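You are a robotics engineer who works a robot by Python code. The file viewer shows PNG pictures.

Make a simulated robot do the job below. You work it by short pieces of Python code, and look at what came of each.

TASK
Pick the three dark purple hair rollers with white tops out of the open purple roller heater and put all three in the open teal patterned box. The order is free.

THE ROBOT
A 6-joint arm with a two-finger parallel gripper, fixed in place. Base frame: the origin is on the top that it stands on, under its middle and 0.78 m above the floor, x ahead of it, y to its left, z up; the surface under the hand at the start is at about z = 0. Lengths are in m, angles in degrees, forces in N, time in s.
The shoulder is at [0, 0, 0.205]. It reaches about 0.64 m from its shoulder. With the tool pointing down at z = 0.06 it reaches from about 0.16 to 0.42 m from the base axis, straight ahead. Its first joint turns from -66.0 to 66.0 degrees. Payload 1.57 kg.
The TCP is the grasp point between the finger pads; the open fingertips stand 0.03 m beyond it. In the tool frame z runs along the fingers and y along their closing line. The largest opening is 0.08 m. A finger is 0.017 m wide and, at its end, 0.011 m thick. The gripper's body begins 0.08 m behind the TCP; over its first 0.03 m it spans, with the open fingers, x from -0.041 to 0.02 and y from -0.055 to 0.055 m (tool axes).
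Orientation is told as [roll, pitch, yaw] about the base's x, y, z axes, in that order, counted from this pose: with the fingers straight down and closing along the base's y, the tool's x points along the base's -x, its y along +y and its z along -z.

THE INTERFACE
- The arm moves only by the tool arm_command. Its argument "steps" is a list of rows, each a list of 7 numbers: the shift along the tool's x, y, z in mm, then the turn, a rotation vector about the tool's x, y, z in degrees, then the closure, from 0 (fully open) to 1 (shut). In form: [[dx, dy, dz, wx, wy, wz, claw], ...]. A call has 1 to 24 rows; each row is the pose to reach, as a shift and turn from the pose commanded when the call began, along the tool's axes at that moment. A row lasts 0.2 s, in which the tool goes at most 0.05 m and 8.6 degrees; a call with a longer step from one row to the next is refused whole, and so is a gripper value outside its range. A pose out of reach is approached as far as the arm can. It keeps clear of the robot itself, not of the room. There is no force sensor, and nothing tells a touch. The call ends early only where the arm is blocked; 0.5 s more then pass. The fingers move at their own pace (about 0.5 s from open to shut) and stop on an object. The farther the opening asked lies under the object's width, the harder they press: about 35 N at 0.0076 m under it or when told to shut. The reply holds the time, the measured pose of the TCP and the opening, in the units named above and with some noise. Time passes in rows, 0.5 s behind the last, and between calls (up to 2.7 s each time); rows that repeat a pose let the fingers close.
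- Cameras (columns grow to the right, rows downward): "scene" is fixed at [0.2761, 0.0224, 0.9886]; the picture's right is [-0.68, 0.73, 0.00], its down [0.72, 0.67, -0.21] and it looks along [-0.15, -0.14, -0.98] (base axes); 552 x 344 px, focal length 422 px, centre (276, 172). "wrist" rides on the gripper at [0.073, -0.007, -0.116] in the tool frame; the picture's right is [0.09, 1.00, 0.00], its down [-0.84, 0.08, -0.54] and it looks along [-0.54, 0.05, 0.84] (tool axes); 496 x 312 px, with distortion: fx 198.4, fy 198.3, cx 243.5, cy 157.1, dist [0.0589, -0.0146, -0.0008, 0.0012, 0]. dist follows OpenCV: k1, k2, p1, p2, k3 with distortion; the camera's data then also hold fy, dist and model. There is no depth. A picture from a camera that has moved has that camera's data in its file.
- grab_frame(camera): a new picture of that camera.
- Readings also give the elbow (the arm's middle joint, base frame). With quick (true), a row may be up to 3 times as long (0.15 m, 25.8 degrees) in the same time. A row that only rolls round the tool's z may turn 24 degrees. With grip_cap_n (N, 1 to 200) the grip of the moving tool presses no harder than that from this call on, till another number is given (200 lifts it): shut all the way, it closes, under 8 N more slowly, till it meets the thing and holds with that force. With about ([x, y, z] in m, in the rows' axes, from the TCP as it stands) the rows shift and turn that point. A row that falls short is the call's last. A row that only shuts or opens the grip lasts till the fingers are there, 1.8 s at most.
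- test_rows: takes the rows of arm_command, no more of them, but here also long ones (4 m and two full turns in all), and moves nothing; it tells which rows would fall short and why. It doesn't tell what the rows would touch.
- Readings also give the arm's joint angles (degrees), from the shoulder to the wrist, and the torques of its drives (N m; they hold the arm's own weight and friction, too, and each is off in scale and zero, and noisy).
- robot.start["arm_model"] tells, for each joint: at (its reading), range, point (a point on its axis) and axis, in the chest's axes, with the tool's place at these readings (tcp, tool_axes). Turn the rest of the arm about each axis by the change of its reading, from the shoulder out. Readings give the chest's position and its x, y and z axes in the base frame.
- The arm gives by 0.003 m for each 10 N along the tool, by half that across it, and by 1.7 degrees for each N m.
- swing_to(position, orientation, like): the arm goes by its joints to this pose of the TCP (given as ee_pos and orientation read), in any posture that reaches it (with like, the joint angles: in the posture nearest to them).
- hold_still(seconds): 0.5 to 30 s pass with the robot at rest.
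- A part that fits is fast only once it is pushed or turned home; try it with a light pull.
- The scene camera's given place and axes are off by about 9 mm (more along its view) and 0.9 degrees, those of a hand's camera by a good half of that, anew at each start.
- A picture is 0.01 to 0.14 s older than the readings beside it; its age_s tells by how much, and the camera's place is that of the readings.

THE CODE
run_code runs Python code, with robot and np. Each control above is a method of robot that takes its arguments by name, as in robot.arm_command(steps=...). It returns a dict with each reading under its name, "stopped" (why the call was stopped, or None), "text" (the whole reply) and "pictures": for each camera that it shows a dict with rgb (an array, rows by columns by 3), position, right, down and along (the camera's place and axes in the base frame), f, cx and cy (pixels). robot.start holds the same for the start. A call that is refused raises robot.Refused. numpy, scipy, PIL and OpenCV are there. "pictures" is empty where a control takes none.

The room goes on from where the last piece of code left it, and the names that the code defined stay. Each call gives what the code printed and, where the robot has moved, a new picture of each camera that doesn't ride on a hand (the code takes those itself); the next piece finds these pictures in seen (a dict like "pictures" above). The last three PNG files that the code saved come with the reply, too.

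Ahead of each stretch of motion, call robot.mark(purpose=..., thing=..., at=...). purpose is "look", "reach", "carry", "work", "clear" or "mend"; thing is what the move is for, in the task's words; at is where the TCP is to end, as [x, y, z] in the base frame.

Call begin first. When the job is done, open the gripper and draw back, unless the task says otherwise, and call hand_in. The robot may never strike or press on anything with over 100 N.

Request:
begin()

```text
The code runs in /workdir/runs/start0.
time_s: 0.0
ee_pos: [0.1428, -0.1788, 0.3106]
orientation: [-0.1, -0.1, -0.1]
finger_gap: 0.08
joint angles: [41.3, 8.8, 0.0, 57.5, 0.0, 113.6, -41.2]
joint torques: [0.02, -2.9, -0.34, -1.69, -0.36, -0.06, 0.03]
elbow: [0.0431, -0.0384, 0.4266]
chest position: [0.0007, 0.0006, 0.2052]
chest axes: [[1.0, -0.0002, 0.0], [0.0002, 1.0, 0.0], [0.0, 0.0, 1.0]]
at 0 s; pictures: scene
```

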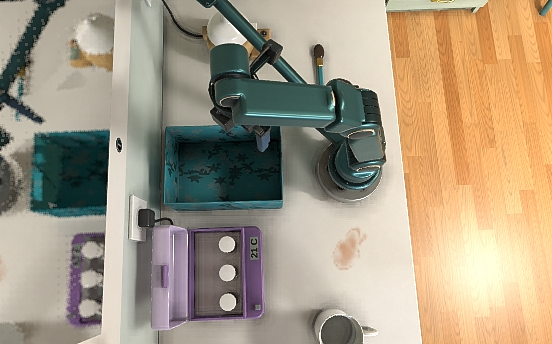

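```python
import numpy as np, cv2, json
from PIL import Image
print(robot.start.keys())
print(robot.start['arm_model'])
print(robot.start['text'])
s=robot.start['pictures']['scene']
print({k:v for k,v in s.items() if k!='rgb'})
Image.fromarray(s['rgb']).resize((552*3,344*3),Image.BICUBIC).save('s0.png')
w=robot.grab_frame(camera='wrist')
print(w['text'])
wp=w['pictures']['wrist']
print({k:v for k,v in wp.items() if k!='rgb'})
Image.fromarray(wp['rgb']).resize((496*3,312*3),Image.BICUBIC).save('w0.png')
Image.fromarray(s['rgb'][110:344,130:320]).resize((190*5,234*5),Image.BICUBIC).save('s0c.png')
```

```text
dict_keys(['stopped', 'text', 'time_s', 'ee_pos', 'orientation', 'finger_gap', 'joint angles', 'joint torques', 'elbow', 'chest position', 'chest axes', 'pictures', 'arm_model'])
{'at': [41.32, 8.76, 0.0, 57.5, -0.04, 113.63, -41.22], 'range': [[-64.0, 64.0], [-84.0, 118.0], [0.0, 0.0], [2.0, 147.0], [-164.0, 164.0], [-115.0, 115.0], [-172.0, 172.0]], 'point': [[0.0, 0.0, -0.105], [0.0, 0.0, 0.0], [0.0078, -0.0068, 0.0673], [0.0434, -0.0381, 0.2206], [0.0788, -0.0692, 0.267], [0.1424, -0.179, 0.3199], [0.1424, -0.1791, 0.2609]], 'axis': [[0.0, 0.0, -1.0], [0.6603, 0.751, 0.0], [0.0, 0.0, 0.0], [0.6603, 0.751, 0.0], [0.6874, -0.6044, 0.4027], [0.6605, 0.7508, -0.0006], [0.001, -0.0018, -1.0]], 'slides': [False, False, False, False, False, False, False], 'tcp': [0.1426, -0.1794, 0.1059], 'tool_axes': [[-1.0, 0.002, -0.001], [0.002, 1.0, -0.0018], [0.001, -0.0018, -1.0]]}
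time_s: 0.0
ee_pos: [0.1428, -0.1788, 0.3106]
orientation: [-0.1, -0.1, -0.1]
finger_gap: 0.08
joint angles: [41.3, 8.8, 0.0, 57.5, 0.0, 113.6, -41.2]
joint torques: [0.02, -2.9, -0.34, -1.69, -0.36, -0.06, 0.03]
elbow: [0.0431, -0.0384, 0.4266]
chest position: [0.0007, 0.0006, 0.2052]
chest axes: [[1.0, -0.0002, 0.0], [0.0002, 1.0, 0.0], [0.0, 0.0, 1.0]]
{'position': array([0.2761, 0.0224, 0.9886]), 'right': array([-0.6812,  0.7321,  0.    ]), 'down': array([ 0.7156,  0.6659, -0.2111]), 'along': array([-0.1545, -0.1438, -0.9775]), 'f': 422.5, 'cx': 276.0, 'cy': 172.0, 'age_s': 0.118}
taken
{'position': array([ 0.071 , -0.1856,  0.4271]), 'right': array([-0.0907,  0.9958, -0.0027]), 'down': array([0.8359, 0.0775, 0.5433]), 'along': array([ 0.5413,  0.047 , -0.8395]), 'f': 198.4, 'cx': 243.5, 'cy': 157.1, 'fy': 198.3, 'dist': array([ 0.0589, -0.0146, -0.0008,  0.0012,  0.    ]), 'model': 'radial', 'age_s': 0.03}
at 0 s; pictures: s0.png, w0.png, s0c.png
```

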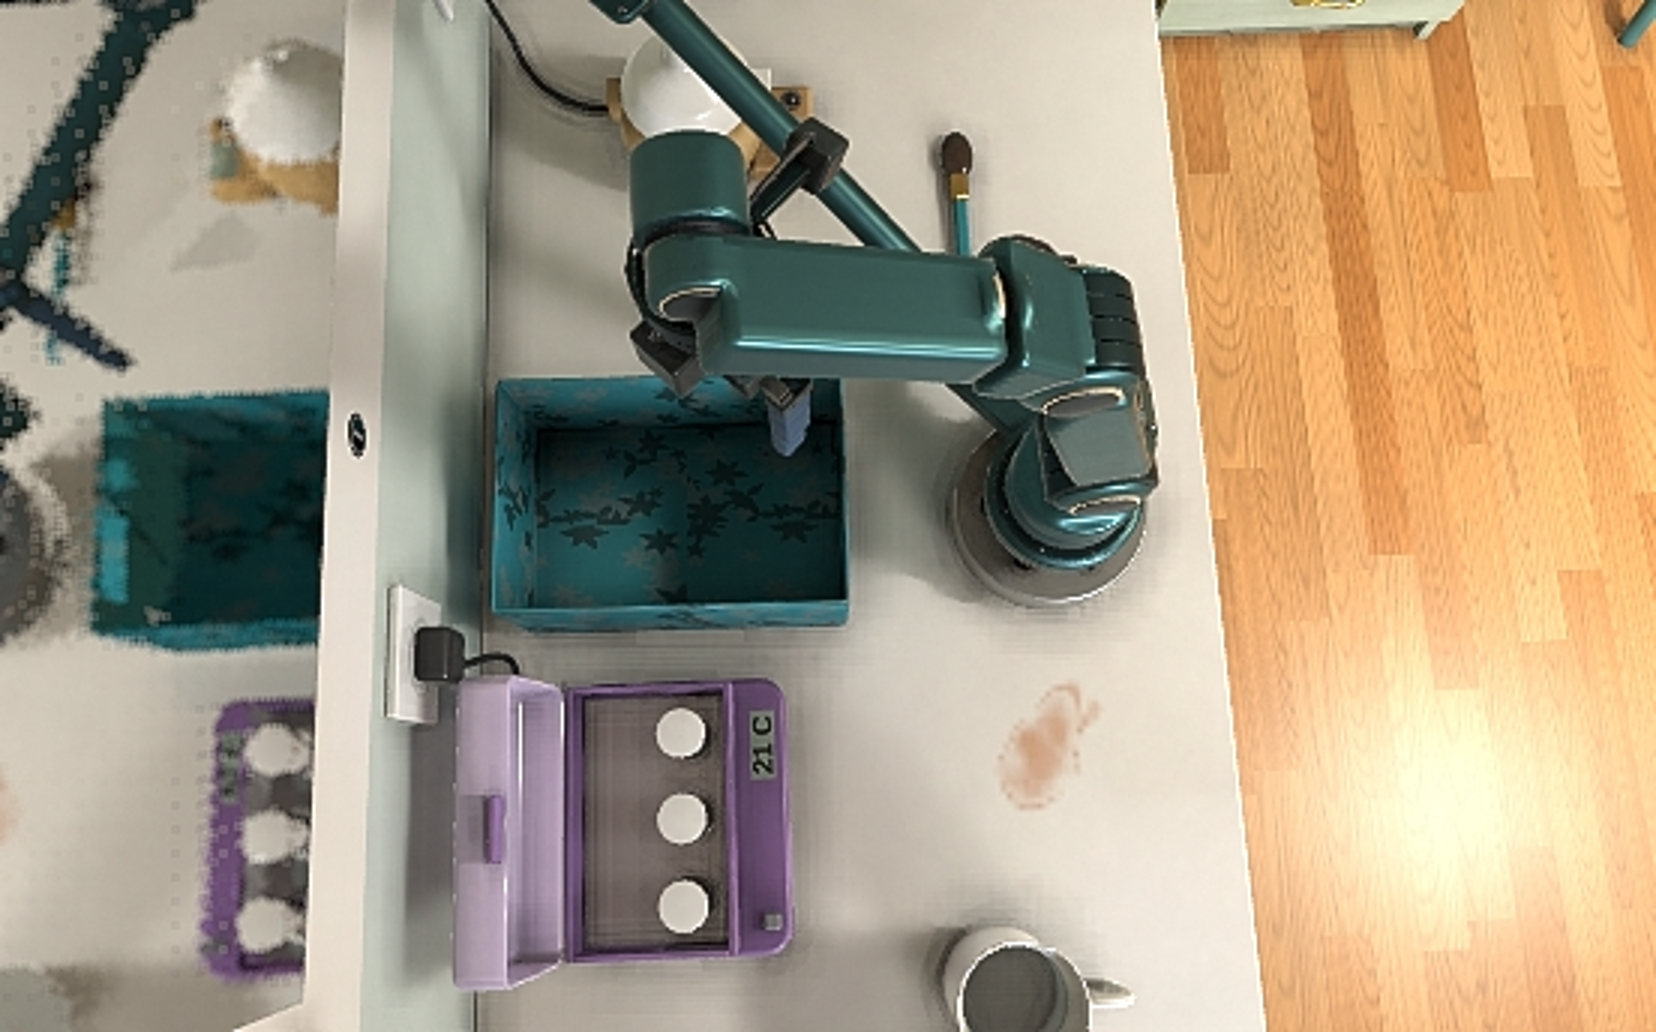

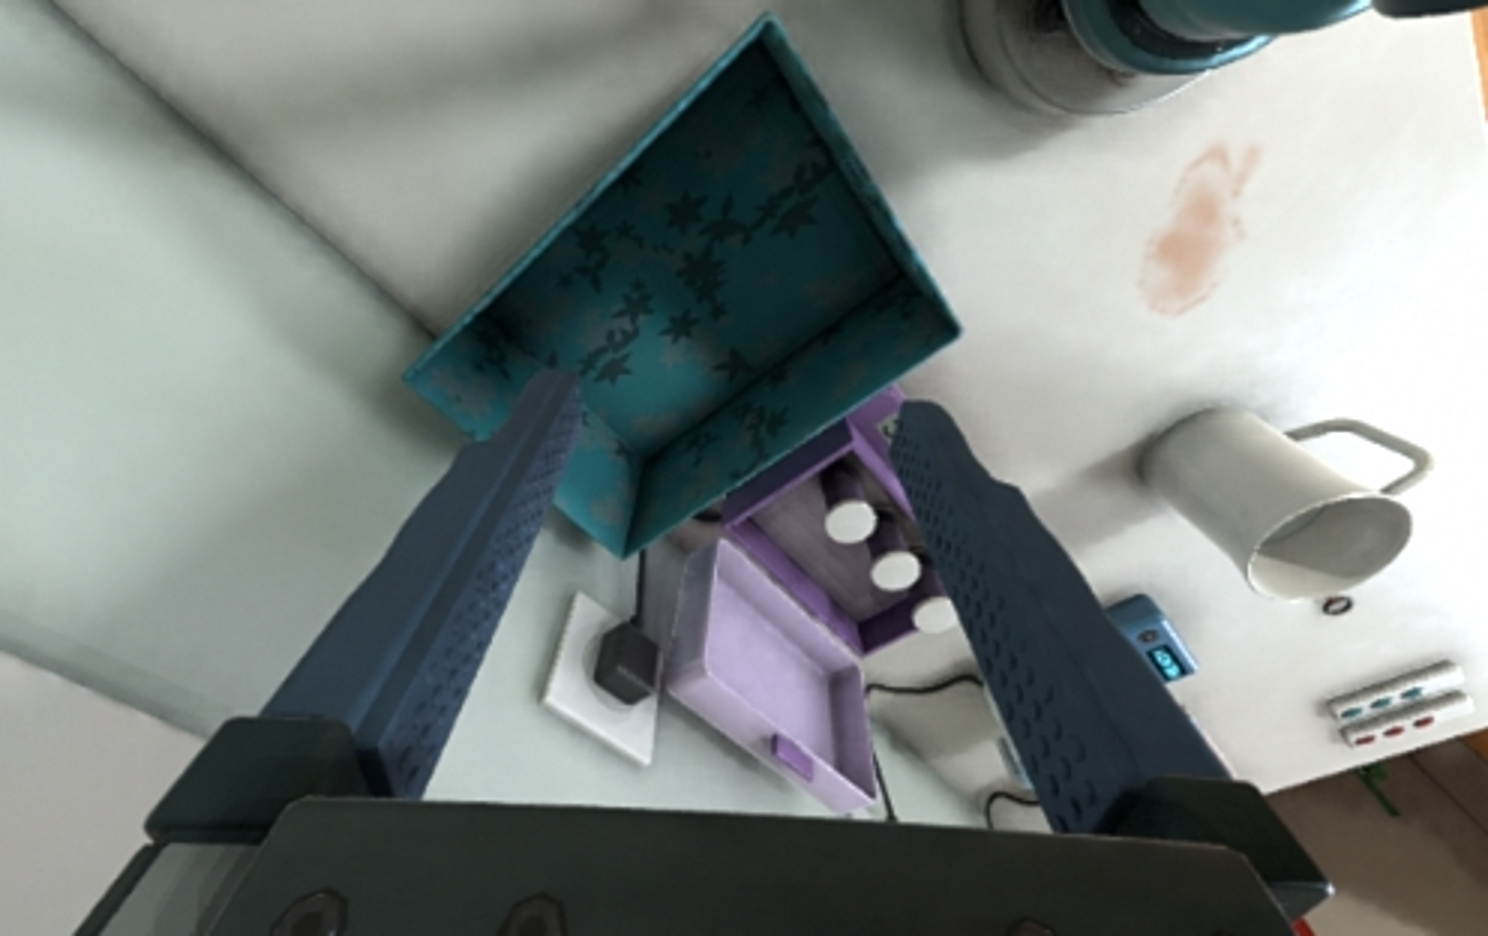

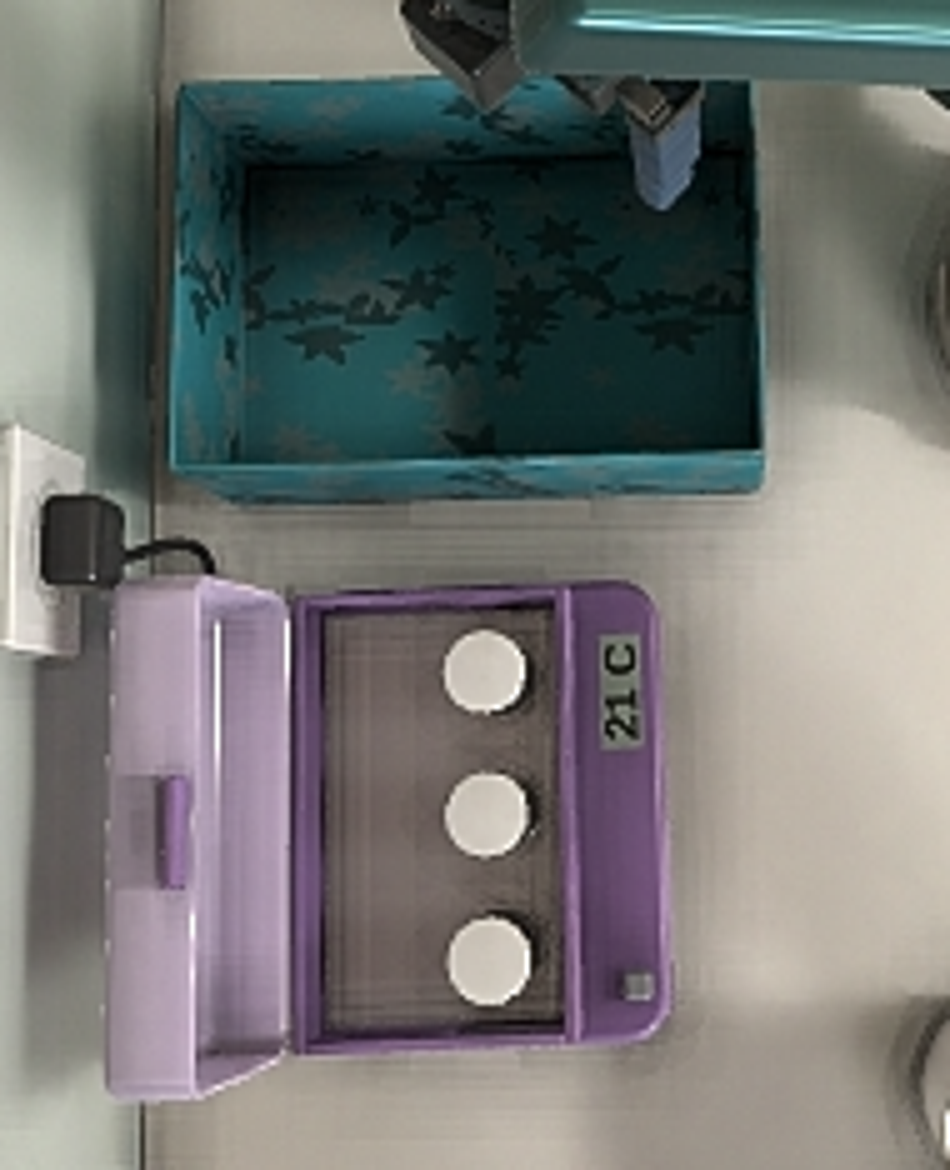

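```python
def ray(p,u,v):
    if 'dist' in p:
        K=np.array([[p['f'],0,p['cx']],[0,p['fy'],p['cy']],[0,0,1]])
        x,y=cv2.undistortPoints(np.array([[[u,v]]],float),K,np.array(p['dist'],float))[0,0]
    else:
        x,y=(u-p['cx'])/p['f'],(v-p['cy'])/p['f']
    d=p['along']+x*p['right']+y*p['down']
    return np.array(p['position']),d/np.linalg.norm(d)
def onz(p,u,v,z):
    o,d=ray(p,u,v); return o+d*(z-o[2])/d[2]
def tri(obs):
    A=np.zeros((3,3));b=np.zeros(3);R=[]
    for p,u,v in obs:
        o,d=ray(p,u,v);M=np.eye(3)-np.outer(d,d);A+=M;b+=M@o;R.append((o,M))
    X=np.linalg.solve(A,b)
    return X.round(4),[round(float(np.linalg.norm(M@(X-o))),4) for o,M in R]
def proj(p,X):
    X=np.atleast_2d(X)-p['position']
    c=np.stack([X@p['right'],X@p['down'],X@p['along']],1)
    if 'dist' in p:
        K=np.array([[p['f'],0,p['cx']],[0,p['fy'],p['cy']],[0,0,1]])
        return cv2.projectPoints(c,np.zeros(3),np.zeros(3),K,np.array(p['dist'],float))[0][:,0]
    return np.stack([p['cx']+p['f']*c[:,0]/c[:,2],p['cy']+p['f']*c[:,1]/c[:,2]],1)
def S(u,v): return (s,130+(u+.5)/5-.5,110+(v+.5)/5-.5)
def W(u,v,p=None): return (p or wp,(u+.5)/3-.5,(v+.5)/3-.5)
pts={'r1':(S(485,671),W(851,521)),'r2':(S(487,814),W(896,570)),'r3':(S(489,960),W(936,614)),
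'boxNR':(S(763,455),W(961,331)),'boxFR':(S(171,468),W(624,558)),'boxFL':(S(181,85),W(403,378)),'boxNL':(S(752,80),W(768,12)),
'boxfloorFL':(S(243,167),W(480,313)),
'lidlatch':(S(175,830),W(793,757)),'lidc1':(S(198,583),W(705,672)),'lidc2':(S(194,1093),W(874,797)),'lidc3':(S(116,587),W(667,690)),
'heat_rim1':(S(562,592),W(849,422)),'heat_back2':(S(300,1048),W(862,652)),'heat_back1':(S(297,600),W(725,526))}
for k,v in pts.items(): print(k,tri(v))
Image.fromarray(wp['rgb'][110:290,190:350]).resize((160*7,180*7),Image.BICUBIC).save('w0c.png')
```

```text
r1 (array([ 0.3174, -0.0802,  0.0955]), [0.0002, 0.0002])
r2 (array([ 0.3583, -0.0389,  0.0963]), [0.0001, 0.0001])
r3 (array([0.3989, 0.0018, 0.0969]), [0.0003, 0.0003])
boxNR (array([ 0.1727, -0.0544,  0.1135]), [0.0013, 0.0013])
boxFR (array([ 0.3459, -0.2331,  0.1176]), [0.0019, 0.0019])
boxFL (array([ 0.2263, -0.3525,  0.116 ]), [0.0034, 0.0034])
boxNL (array([ 0.0482, -0.1742,  0.0892]), [0.0025, 0.0025])
boxfloorFL (array([ 0.2284, -0.3524, -0.0051]), [0.0042, 0.0042])
lidlatch (array([ 0.4303, -0.1122,  0.2005]), [0.0018, 0.0018])
lidc1 (array([ 0.3635, -0.173 ,  0.1925]), [0.0025, 0.0025])
lidc2 (array([ 0.4922, -0.0433,  0.1876]), [0.0021, 0.0021])
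lidc3 (array([ 0.3857, -0.1952,  0.1898]), [0.0024, 0.0024])
heat_rim1 (array([ 0.2703, -0.0839,  0.04  ]), [0.0021, 0.0021])
heat_back2 (array([ 0.4819, -0.0322,  0.0663]), [0.0008, 0.0008])
heat_back1 (array([ 0.3528, -0.1652,  0.066 ]), [0.0008, 0.0008])
at 0 s; pictures: w0c.png
```

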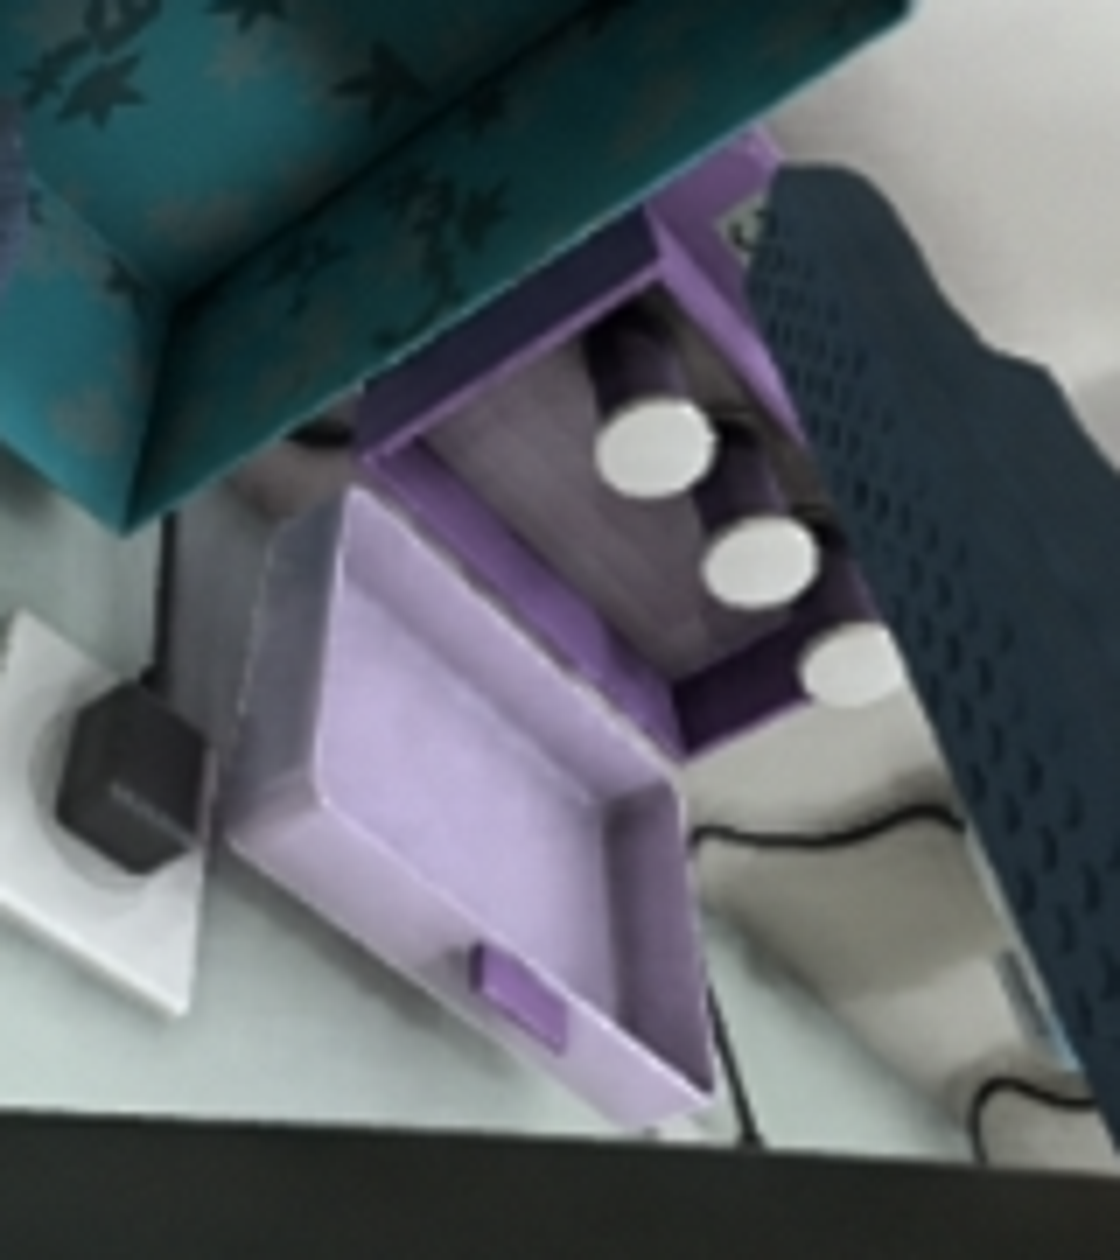

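```python
from scipy.spatial.transform import Rotation as Rot, Slerp
from scipy.optimize import least_squares
U=np.array([1,1,0])/2**.5; V=np.array([1,-1,0])/2**.5
def uv(X): return np.array([X@U,X@V,X[2]]).round(4)
for n,a,z in [('front rim in',S(560,815),.066),('front rim out',S(572,815),.066),('side1 in',S(480,598),.066),('side2 in',S(480,1037),.066),('r2 L',S(445,814),.096),('r2 R',S(529,814),.096),('r2 T',S(487,772),.096),('r2 B',S(487,857),.096),('wall base',S(155,500),0),('button',S(638,987),.045)]:
    print(n,uv(onz(*a,z)))
for k,v in pts.items(): print(k,uv(tri(v)[0]))
print('floor back2',uv(tri([S(326,1030),(wp,190+(678+.5)/7-.5,110+(686+.5)/7-.5)])[0]))
print('rim front1',uv(tri([S(565,594),(wp,190+(660+.5)/7-.5,110+(268+.5)/7-.5)])[0]))
am=robot.start['arm_model']; ch=np.array([0,0,.205])
R0=np.diag([-1.,1,-1])
def Rm(r,p,y): return Rot.from_euler('xyz',[r,p,y],degrees=True).as_matrix()@R0
def fk(q):
    R=np.eye(3);t=np.zeros(3);P=[]
    for i in range(7):
        a=np.array(am['axis'][i]);p=np.array(am['point'][i]);P.append(R@p+t+ch)
        if np.linalg.norm(a)<.5: continue
        Ri=Rot.from_rotvec(a/np.linalg.norm(a)*np.radians(q[i]-am['at'][i])).as_matrix()
        t=R@(p-Ri@p)+t;R=R@Ri
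    return R@np.array(am['tcp'])+t+ch,R@np.array(am['tool_axes']).T,P
idx=[0,1,3,4,5,6]
def ik(X,R,q0=None):
    q0=np.array(am['at'] if q0 is None else q0,float)
    def f(x):
        q=np.zeros(7);q[idx]=x;p,r,_=fk(q)
        return np.r_[(p-X)*1000,Rot.from_matrix(r@R.T).as_rotvec()*300]
    rg=np.array(am['range'])[idx]
    o=least_squares(f,np.clip(q0[idx],rg[:,0]+.01,rg[:,1]-.01),bounds=(rg[:,0],rg[:,1]))
    q=np.zeros(7);q[idx]=o.x;return q.round(1),round(float(np.linalg.norm(o.fun)),2)
rol=[np.array(x) for x in ([0.3174,-0.0802],[0.3583,-0.0389],[0.3989,0.0018])]
for r in rol:
  for t in (0,10,15,20):
    for z in (.1,.17,.22):
        print(r,t,z,*ik(np.r_[r,z],Rm(0,-t,0)))
for v in (.22,.28,.33):
  for t in (0,15):
    for z in (.07,.22):
        print(v,t,z,*ik(v*V+[0,0,z],Rm(0,-t,-45)))
```

```text
front rim in [0.2279 0.2532 0.066 ]
front rim out [0.2281 0.2481 0.066 ]
side1 in [0.135  0.2861 0.066 ]
side2 in [0.3165 0.2881 0.066 ]
r2 L [0.2252 0.298  0.096 ]
r2 R [0.2265 0.2635 0.096 ]
r2 T [0.209  0.2805 0.096 ]
r2 B [0.243  0.2809 0.096 ]
wall base [0.0783 0.4458 0.    ]
button [0.301  0.2229 0.045 ]
r1 [0.1677 0.2811 0.0955]
r2 [0.2258 0.2809 0.0963]
r3 [0.2833 0.2808 0.0969]
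boxNR [0.0837 0.1606 0.1135]
boxFR [0.0798 0.4094 0.1176]
boxFL [-0.0892  0.4093  0.116 ]
boxNL [-0.0891  0.1573  0.0892]
boxfloorFL [-0.0877  0.4107 -0.0051]
lidlatch [0.2249 0.3836 0.2005]
lidc1 [0.1347 0.3794 0.1925]
lidc2 [0.3174 0.3787 0.1876]
lidc3 [0.1347 0.4108 0.1898]
heat_rim1 [0.1318 0.2505 0.04  ]
heat_back2 [0.318  0.3635 0.0663]
heat_back1 [0.1327 0.3663 0.066 ]
floor back2 [0.3142 0.3574 0.0398]
rim front1 [0.1344 0.2506 0.066 ]
[ 0.3174 -0.0802] 0 0.1 [ 7.1 32.9  0.  84.8  0.  62.4 -7.1] 0.0
[ 0.3174 -0.0802] 0 0.17 [ 7.1 29.   0.  70.3  0.  80.7 -7.1] 0.0
[ 0.3174 -0.0802] 0 0.22 [ 7.1 30.6  0.  52.7  0.  96.7 -7.1] 0.0
[ 0.3174 -0.0802] 10 0.1 [ 8.  24.8  0.  99.4  1.9 45.9 -9.2] 0.0
[ 0.3174 -0.0802] 10 0.17 [ 8.  19.2  0.  86.6  1.5 64.4 -8.5] 0.0
[ 0.3174 -0.0802] 10 0.22 [ 8.  18.7  0.  72.5  1.4 78.9 -8.1] 0.0
[ 0.3174 -0.0802] 15 0.1 [  8.5  21.5   0.  106.    3.6  37.8 -11.1] 0.0
[ 0.3174 -0.0802] 15 0.17 [ 8.5 14.9  0.  93.8  2.6 56.5 -9.7] 0.0
[ 0.3174 -0.0802] 15 0.22 [ 8.5 13.7  0.  80.6  2.3 70.8 -9. ] 0.0
[ 0.3174 -0.0802] 20 0.1 [  9.2  18.7   0.  111.9   6.3  29.8 -14.1] 0.0
[ 0.3174 -0.0802] 20 0.17 [  9.1  11.1   0.  100.5   4.2  48.7 -11.4] 0.0
[ 0.3174 -0.0802] 20 0.22 [  9.1   9.2   0.   88.2   3.5  62.9 -10.2] 0.0
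[ 0.3583 -0.0389] 0 0.1 [-0.3 41.8  0.  68.3  0.  69.9  0.3] 0.0
[ 0.3583 -0.0389] 0 0.17 [-0.3 40.3  0.  50.3  0.  89.3  0.3] 0.0
[ 0.3583 -0.0389] 0 0.22 [ -0.3  51.    0.   13.8  -0.  115.    0.3] 2.08
[ 0.3583 -0.0389] 10 0.1 [-0.3 32.2  0.  87.  -0.1 50.8  0.3] 0.0
[ 0.3583 -0.0389] 10 0.17 [-0.3 27.9  0.  73.1 -0.  69.   0.3] 0.0
[ 0.3583 -0.0389] 10 0.22 [-0.3 28.9  0.  56.6 -0.  84.5  0.3] 0.0
[ 0.3583 -0.0389] 15 0.1 [-0.3 28.4  0.  95.  -0.1 41.6  0.4] 0.0
[ 0.3583 -0.0389] 15 0.17 [-0.3 23.   0.  82.3 -0.1 59.8  0.3] 0.0
[ 0.3583 -0.0389] 15 0.22 [-0.3 22.7  0.  67.9 -0.1 74.4  0.3] 0.0
[ 0.3583 -0.0389] 20 0.1 [ -0.3  25.1   0.  102.5  -0.2  32.3   0.5] 0.0
[ 0.3583 -0.0389] 20 0.17 [-0.3 18.6  0.  90.6 -0.1 50.8  0.4] 0.0
[ 0.3583 -0.0389] 20 0.22 [-0.3 17.4  0.  77.5 -0.1 65.   0.3] 0.0
[0.3989 0.0018] 0 0.1 [-6.1 56.6  0.  39.2  0.  84.2  6.1] 0.0
[0.3989 0.0018] 0 0.17 [-6.300e+00  5.960e+01  0.000e+00  1.290e+01 -1.000e-01  1.064e+02
  6.200e+00] 10.58
[0.3989 0.0018] 0 0.22 [ -6.7  53.4   0.   12.9  -0.5 110.6   6.5] 29.96
[0.3989 0.0018] 10 0.1 [-6.7 42.4  0.  68.5 -1.3 59.2  7.3] 0.0
[0.3989 0.0018] 10 0.17 [-6.7 40.7  0.  50.9 -1.2 78.5  6.8] 0.0
[0.3989 0.0018] 10 0.22 [ -6.7  51.9   0.   13.1  -1.2 104.9   6.3] 1.43
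[0.3989 0.0018] 15 0.1 [-7.1 37.6  0.  78.9 -2.4 48.6  8.4] 0.0
[0.3989 0.0018] 15 0.17 [-7.1 34.   0.  64.2 -2.  66.9  7.6] 0.0
[0.3989 0.0018] 15 0.22 [-7.1 36.5  0.  44.9 -1.8 83.7  7. ] 0.0
[0.3989 0.0018] 20 0.1 [-7.4 33.7  0.  88.2 -4.1 38.3 10.2] 0.0
[0.3989 0.0018] 20 0.17 [-7.4 28.7  0.  75.2 -3.  56.3  8.7] 0.0
[0.3989 0.0018] 20 0.22 [-7.4 29.   0.  59.9 -2.7 71.3  7.9] 0.0
0.22 0 0.07 [ 34.4  13.8   0.  127.4   0.   38.9  10.6] 0.0
0.22 0 0.22 [34.4 -0.5  0.  96.8  0.  83.7 10.6] 0.0
0.22 15 0.07 [ 31.4   3.7   0.  147.  -13.   15.2  25.7] 1.18
0.22 15 0.22 [ 30.8 -14.8   0.  113.6  -4.   66.7  15.3] 0.0
0.28 0 0.07 [ 36.7  25.8   0.  107.3   0.   46.9   8.3] 0.0
0.28 0 0.22 [36.7 15.5  0.  76.5  0.  88.   8.3] 0.0
0.28 15 0.07 [ 34.7  15.9   0.  128.3  -7.3  21.2  16.8] 0.0
0.28 15 0.22 [34.6  0.7  0.  98.3 -2.9 66.3 11.2] 0.0
0.33 0 0.07 [38.  36.7  0.  87.4  0.  55.9  7. ] 0.0
0.33 0 0.22 [38.  31.6  0.  51.   0.  97.4  7. ] 0.0
0.33 15 0.07 [ 36.5  25.8   0.  111.   -4.6  28.5  12.2] 0.0
0.33 15 0.22 [36.5 13.8  0.  81.5 -2.3 69.8  9. ] 0.0
at 0 s; pictures: none, as the robot has not moved
```

```python
np.set_printoptions(suppress=True,precision=4)
cmd={'p':np.array([0.1427,-0.1790,0.3107]),'R':Rm(0,0,0),'c':0.0}
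def to_rows(P,Rs,C):
    rows=[]
    for p,R,c in zip(P,Rs,C):
        d=cmd['R'].T@(p-cmd['p'])*1000
        w=Rot.from_matrix(cmd['R'].T@R).as_rotvec(degrees=True)
        rows.append([*map(float,d),*map(float,w),float(c)])
    return rows
def send(P,Rs,C,**kw):
    rows=to_rows(P,Rs,C)
    r=robot.arm_command(steps=rows,**kw)
    cmd.update(p=np.array(P[-1]),R=Rs[-1],c=C[-1])
    print('stopped',r['stopped'],'t',r['time_s'],'pos',r['ee_pos'],'want',cmd['p'],'ori',r['orientation'],'gap',r['finger_gap'],'\n q',r['joint angles'],'tq',r['joint torques'])
    return r
def ease(n):
    t=np.arange(1,n+1)/n
    return t*t*(3-2*t)
def bez(ctrl,t):
    c=[np.array(x,float) for x in ctrl]
    while len(c)>1: c=[a*(1-t)+b*t for a,b in zip(c[:-1],c[1:])]
    return c[0]
def rint(Ra,Rb,t):
    return Ra@Rot.from_rotvec(Rot.from_matrix(Ra.T@Rb).as_rotvec()*t).as_matrix()
def curve(ctrl,R,c,n):
    ts=ease(n);ctrl=[cmd['p']]+list(ctrl)
    return [bez(ctrl,t) for t in ts],[rint(cmd['R'],R,t) for t in ts],[cmd['c']+(c-cmd['c'])*t for t in ts]
def check(P,Rs,C):
    A=np.array([cmd['p']]+list(P));print('n',len(P),'steps mm',(np.linalg.norm(np.diff(A,axis=0),axis=1)*1000).round(0))
    print(robot.test_rows(steps=to_rows(P,Rs,C))['text'])
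def wshot(name,k=3):
    p=robot.grab_frame(camera='wrist')['pictures']['wrist']
    Image.fromarray(p['rgb']).resize((496*k,312*k),Image.BICUBIC).save(name)
    return p
Rg=Rm(0,-10,0)
g1=np.array([0.3174,-0.0802,0.101])
pre=g1-Rg[:,2]*0.055
path=curve([[0.28,-0.095,0.27],pre],Rg,0.3,10)
check(*path)
robot.mark(purpose='reach',thing='first hair roller',at=pre.tolist())
r=send(*path)
w1=wshot('w1.png')
print({k:v for k,v in w1.items() if k!='rgb'})
```

```text
n 10 steps mm [ 9. 24. 34. 38. 38. 36. 32. 26. 18.  7.]
every row is in reach
stopped None t 2.9 pos [0.3086, -0.0823, 0.1543] want [ 0.3078 -0.0802  0.1552] ori [-0.2, -9.9, -0.2] gap 0.056 
 q [8.4, 17.9, 0.0, 92.9, 1.5, 59.4, -8.9] tq [-0.28, -3.61, -0.32, -2.36, -0.41, -0.17, 0.04]
{'position': array([ 0.218 , -0.0879,  0.2567]), 'right': array([-0.0876,  0.996 , -0.0167]), 'down': array([0.7316, 0.0756, 0.6776]), 'along': array([ 0.6762,  0.0472, -0.7352]), 'f': 198.4, 'cx': 243.5, 'cy': 157.1, 'fy': 198.3, 'dist': array([ 0.0589, -0.0146, -0.0008,  0.0012,  0.    ]), 'model': 'radial', 'age_s': 0.041}
at 3 s; pictures: scene, w1.png
```

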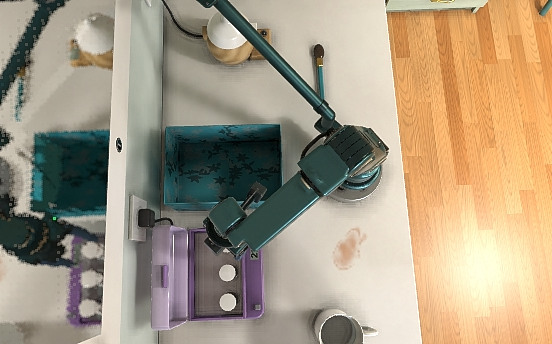

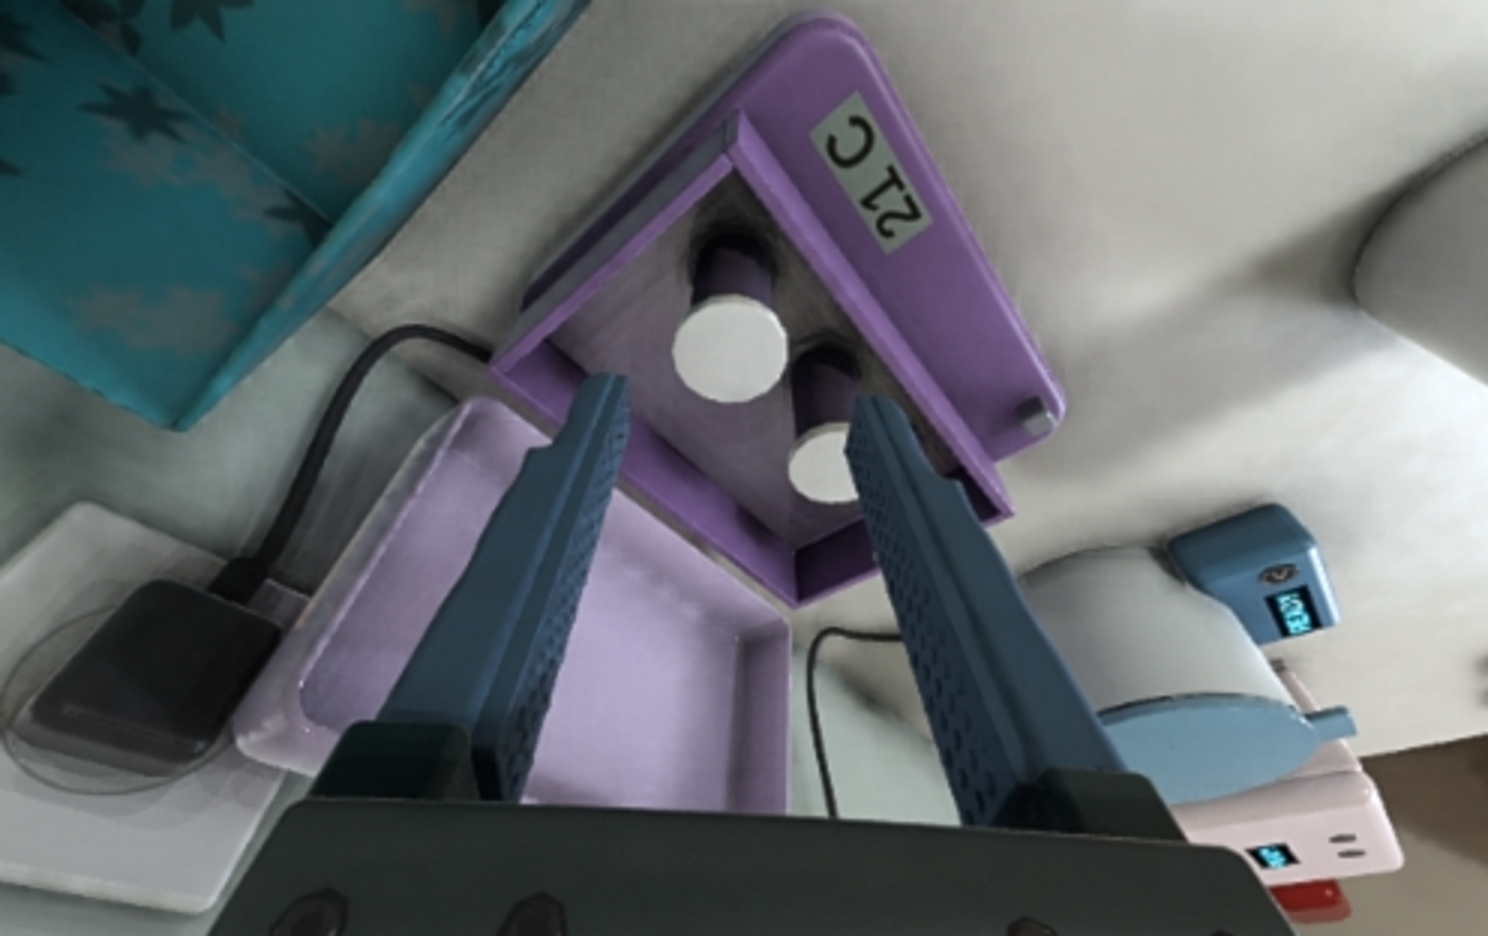

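```python
def Rr(r): return Rm(*r['orientation'])
def tool2base(r,X): return np.array(r['ee_pos'])+np.atleast_2d(X)@Rr(r).T
def capfit(p,u,v,rad=30,thr=150):
    im=p['rgb'].astype(float);k=6
    u0,v0=int(u)-rad,int(v)-rad
    sub=cv2.resize(im[v0:v0+2*rad,u0:u0+2*rad].min(2),None,fx=k,fy=k,interpolation=cv2.INTER_CUBIC)
    m=(sub>thr).astype(np.uint8);n,l=cv2.connectedComponents(m)
    m=(l==l[int((v-v0+.5)*k),int((u-u0+.5)*k)]).astype(np.uint8)
    c=max(cv2.findContours(m,cv2.RETR_EXTERNAL,cv2.CHAIN_APPROX_NONE)[0],key=len)[:,0]
    return np.c_[(c[:,0]+.5)/k-.5+u0,(c[:,1]+.5)/k-.5+v0]
def circ(p,c,z):
    Q=np.array([onz(p,a,b,z)[:2] for a,b in c[::3]])
    o=least_squares(lambda x:np.linalg.norm(Q-x[:2],axis=1)-x[2],np.r_[Q.mean(0),.017],loss='cauchy',f_scale=.0004)
    return o.x
c1=capfit(w1,243,117,thr=125)
for z in (.09,.093,.096,.099,.102): print(z,circ(w1,c1,z))
c0=capfit(wp,283,173,rad=14,thr=135)
for z in (.09,.096,.102): print('w0',z,circ(wp,c0,z))
for u_,v_ in ((226.6,243.8),(227,272.4),(227.4,301.6)):
    print('scene',circ(s,capfit(s,u_,v_,rad=14,thr=170),.096))
print('tri w0 w1',tri([W(851,521),W(730,350,w1)]),tri([S(485,671),W(730,350,w1)]))
print('rim front',tri([S(565,594),W(733,153,w1)]),tri([W(1010,515,w1),S(574,1040)]),tri([W(795,606,w1),S(296,1052)]))
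tips=[[x,y,z] for y in (-.028,.028) for x,z in ((.0085,.03),(0,.03),(-.0085,.03),(.0085,0),(-.0085,0),(.0085,-.04),(-.0085,-.04))]
px=proj(w1,tool2base(r,tips))
k=6;im=cv2.resize(w1['rgb'],None,fx=k,fy=k,interpolation=cv2.INTER_CUBIC)
for a in px: cv2.circle(im,tuple(((a+.5)*k).astype(int)),4,(255,0,0),-1)
Image.fromarray(im[60*k:290*k,130*k:370*k]).save('w1c.png')
s1=seen['scene']
Image.fromarray(s1['rgb'][0:180,0:400]).resize((1600,720),Image.BICUBIC).save('s1c.png')
for a in ((325,125),(270,65),(210,3)):
    print(a,[uv(onz(s1,*a,z)) for z in (0,.15,.3,.45)])
```

```text
0.09 [ 0.32   -0.0822  0.0186]
0.093 [ 0.3182 -0.0823  0.0183]
0.096 [ 0.3164 -0.0824  0.0179]
0.099 [ 0.3145 -0.0825  0.0176]
0.102 [ 0.3127 -0.0826  0.0173]
w0 0.09 [ 0.3232 -0.0789  0.0178]
w0 0.096 [ 0.3187 -0.0808  0.0175]
w0 0.102 [ 0.3142 -0.0827  0.0172]
scene [ 0.3177 -0.0799  0.0163]
scene [ 0.3585 -0.0389  0.0162]
scene [0.3991 0.0025 0.0164]
tri w0 w1 (array([ 0.3103, -0.083 ,  0.1043]), [0.0005, 0.0005]) (array([ 0.3178, -0.0815,  0.0906]), [0.0009, 0.0009])
rim front (array([ 0.272 , -0.0845,  0.0499]), [0.0018, 0.0018]) (array([0.4013, 0.0491, 0.0712]), [0.0004, 0.0004]) (array([ 0.4834, -0.0325,  0.0694]), [0.0011, 0.0011])
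(325, 125) [array([-0.1158,  0.0474,  0.    ]), array([-0.0662,  0.0674,  0.15  ]), array([-0.0166,  0.0875,  0.3   ]), array([0.033 , 0.1075, 0.45  ])]
(270, 65) [array([-0.2798,  0.177 ,  0.    ]), array([-0.2053,  0.1773,  0.15  ]), array([-0.1309,  0.1777,  0.3   ]), array([-0.0564,  0.1781,  0.45  ])]
(210, 3) [array([-0.4612,  0.3283,  0.    ]), array([-0.3592,  0.3057,  0.15  ]), array([-0.2572,  0.2831,  0.3   ]), array([-0.1552,  0.2605,  0.45  ])]
at 3 s; pictures: w1c.png, s1c.png
```

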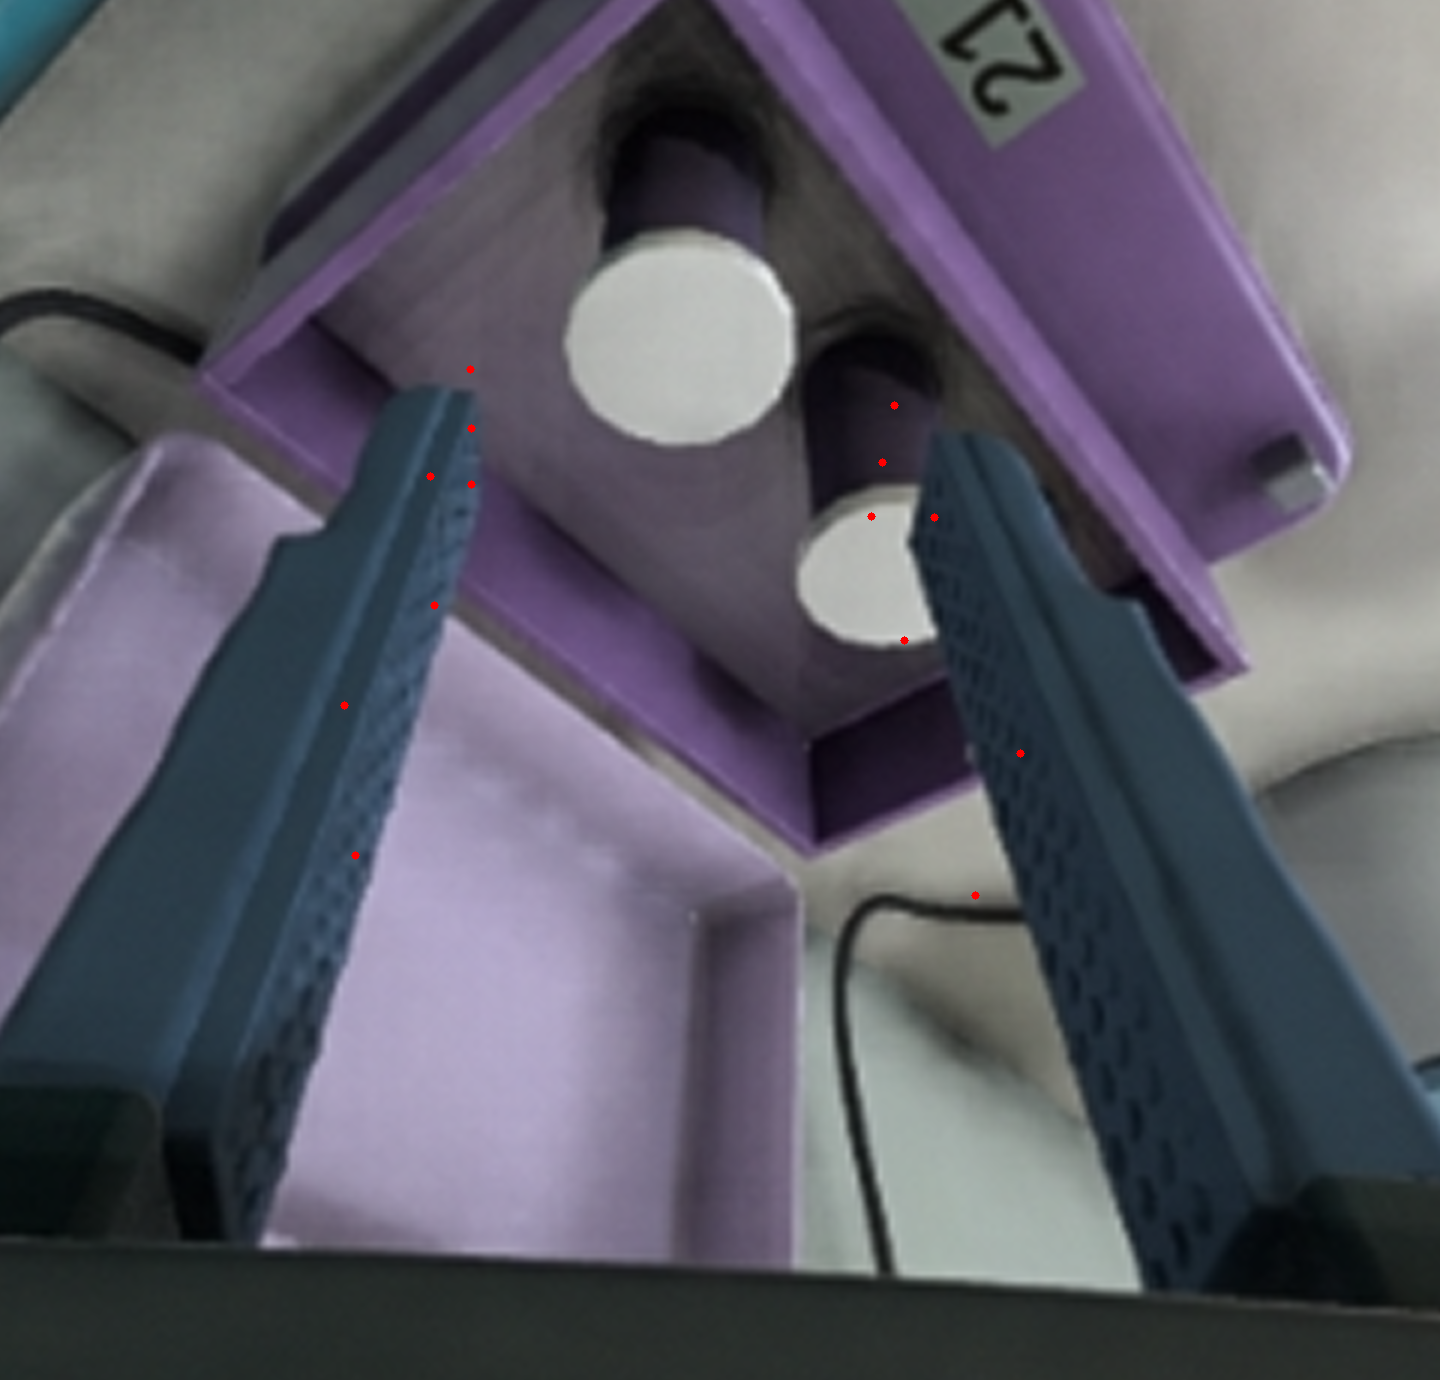

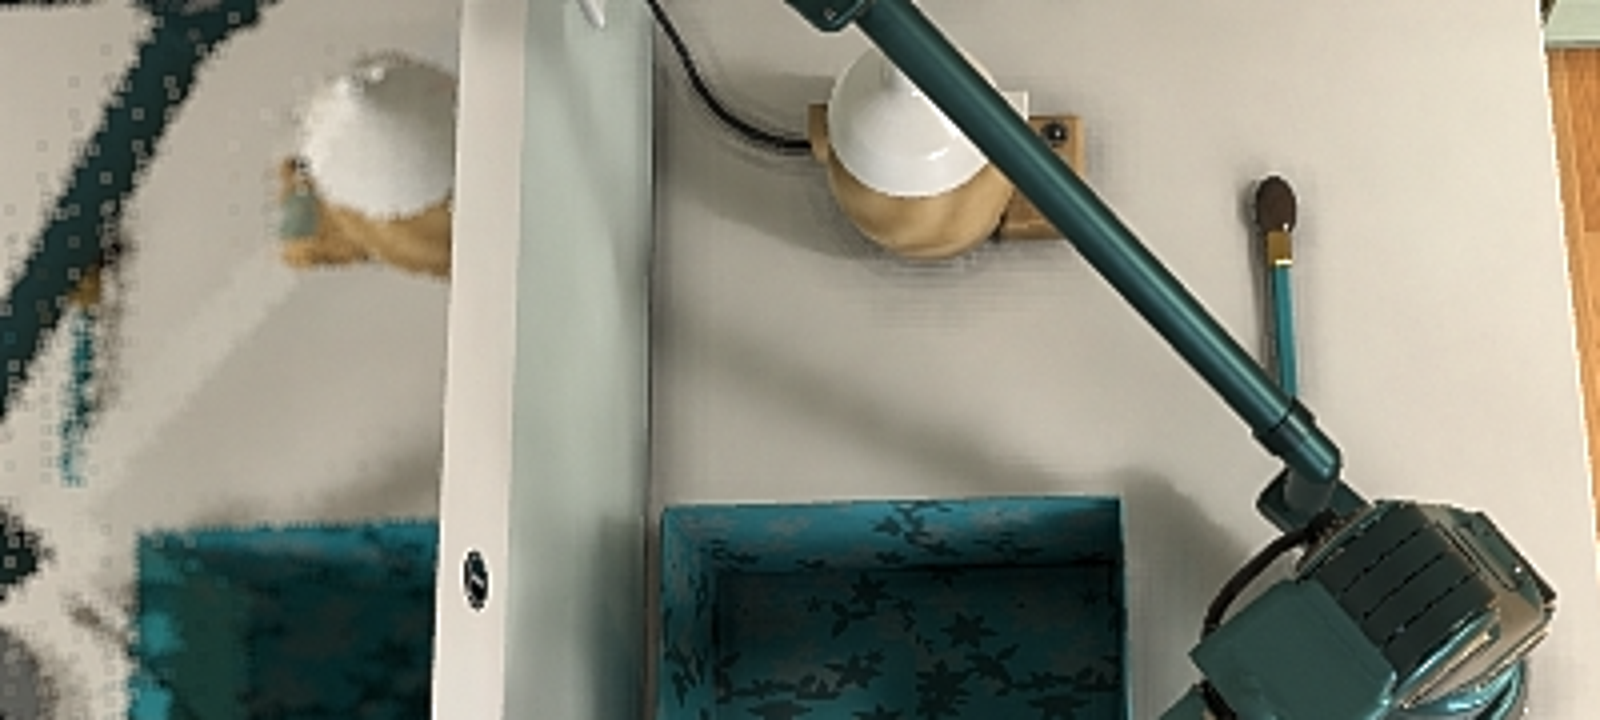

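```python
def crop(p,u0,v0,u1,v1,k,name,gam=1.0):
    im=(255*(p['rgb'][v0:v1,u0:u1]/255.)**gam).astype(np.uint8)
    im=cv2.resize(im,None,fx=k,fy=k,interpolation=cv2.INTER_CUBIC)
    for u in range((u0+9)//10*10,u1,10):
        cv2.line(im,(int((u-u0+.5)*k),0),(int((u-u0+.5)*k),8),(255,255,0),1);cv2.putText(im,str(u),(int((u-u0+.5)*k)-12,22),0,.4,(255,255,0),1)
    for v in range((v0+9)//10*10,v1,10):
        cv2.line(im,(0,int((v-v0+.5)*k)),(8,int((v-v0+.5)*k)),(255,255,0),1);cv2.putText(im,str(v),(10,int((v-v0+.5)*k)+4),0,.4,(255,255,0),1)
    Image.fromarray(im).save(name)
crop(w1,150,20,360,215,6,'a.png',.7)
crop(wp,130,100,360,230,6,'b.png',.7)
crop(s,180,215,275,330,10,'c.png',.8)
```

```text
at 3 s; pictures: a.png, b.png, c.png
```

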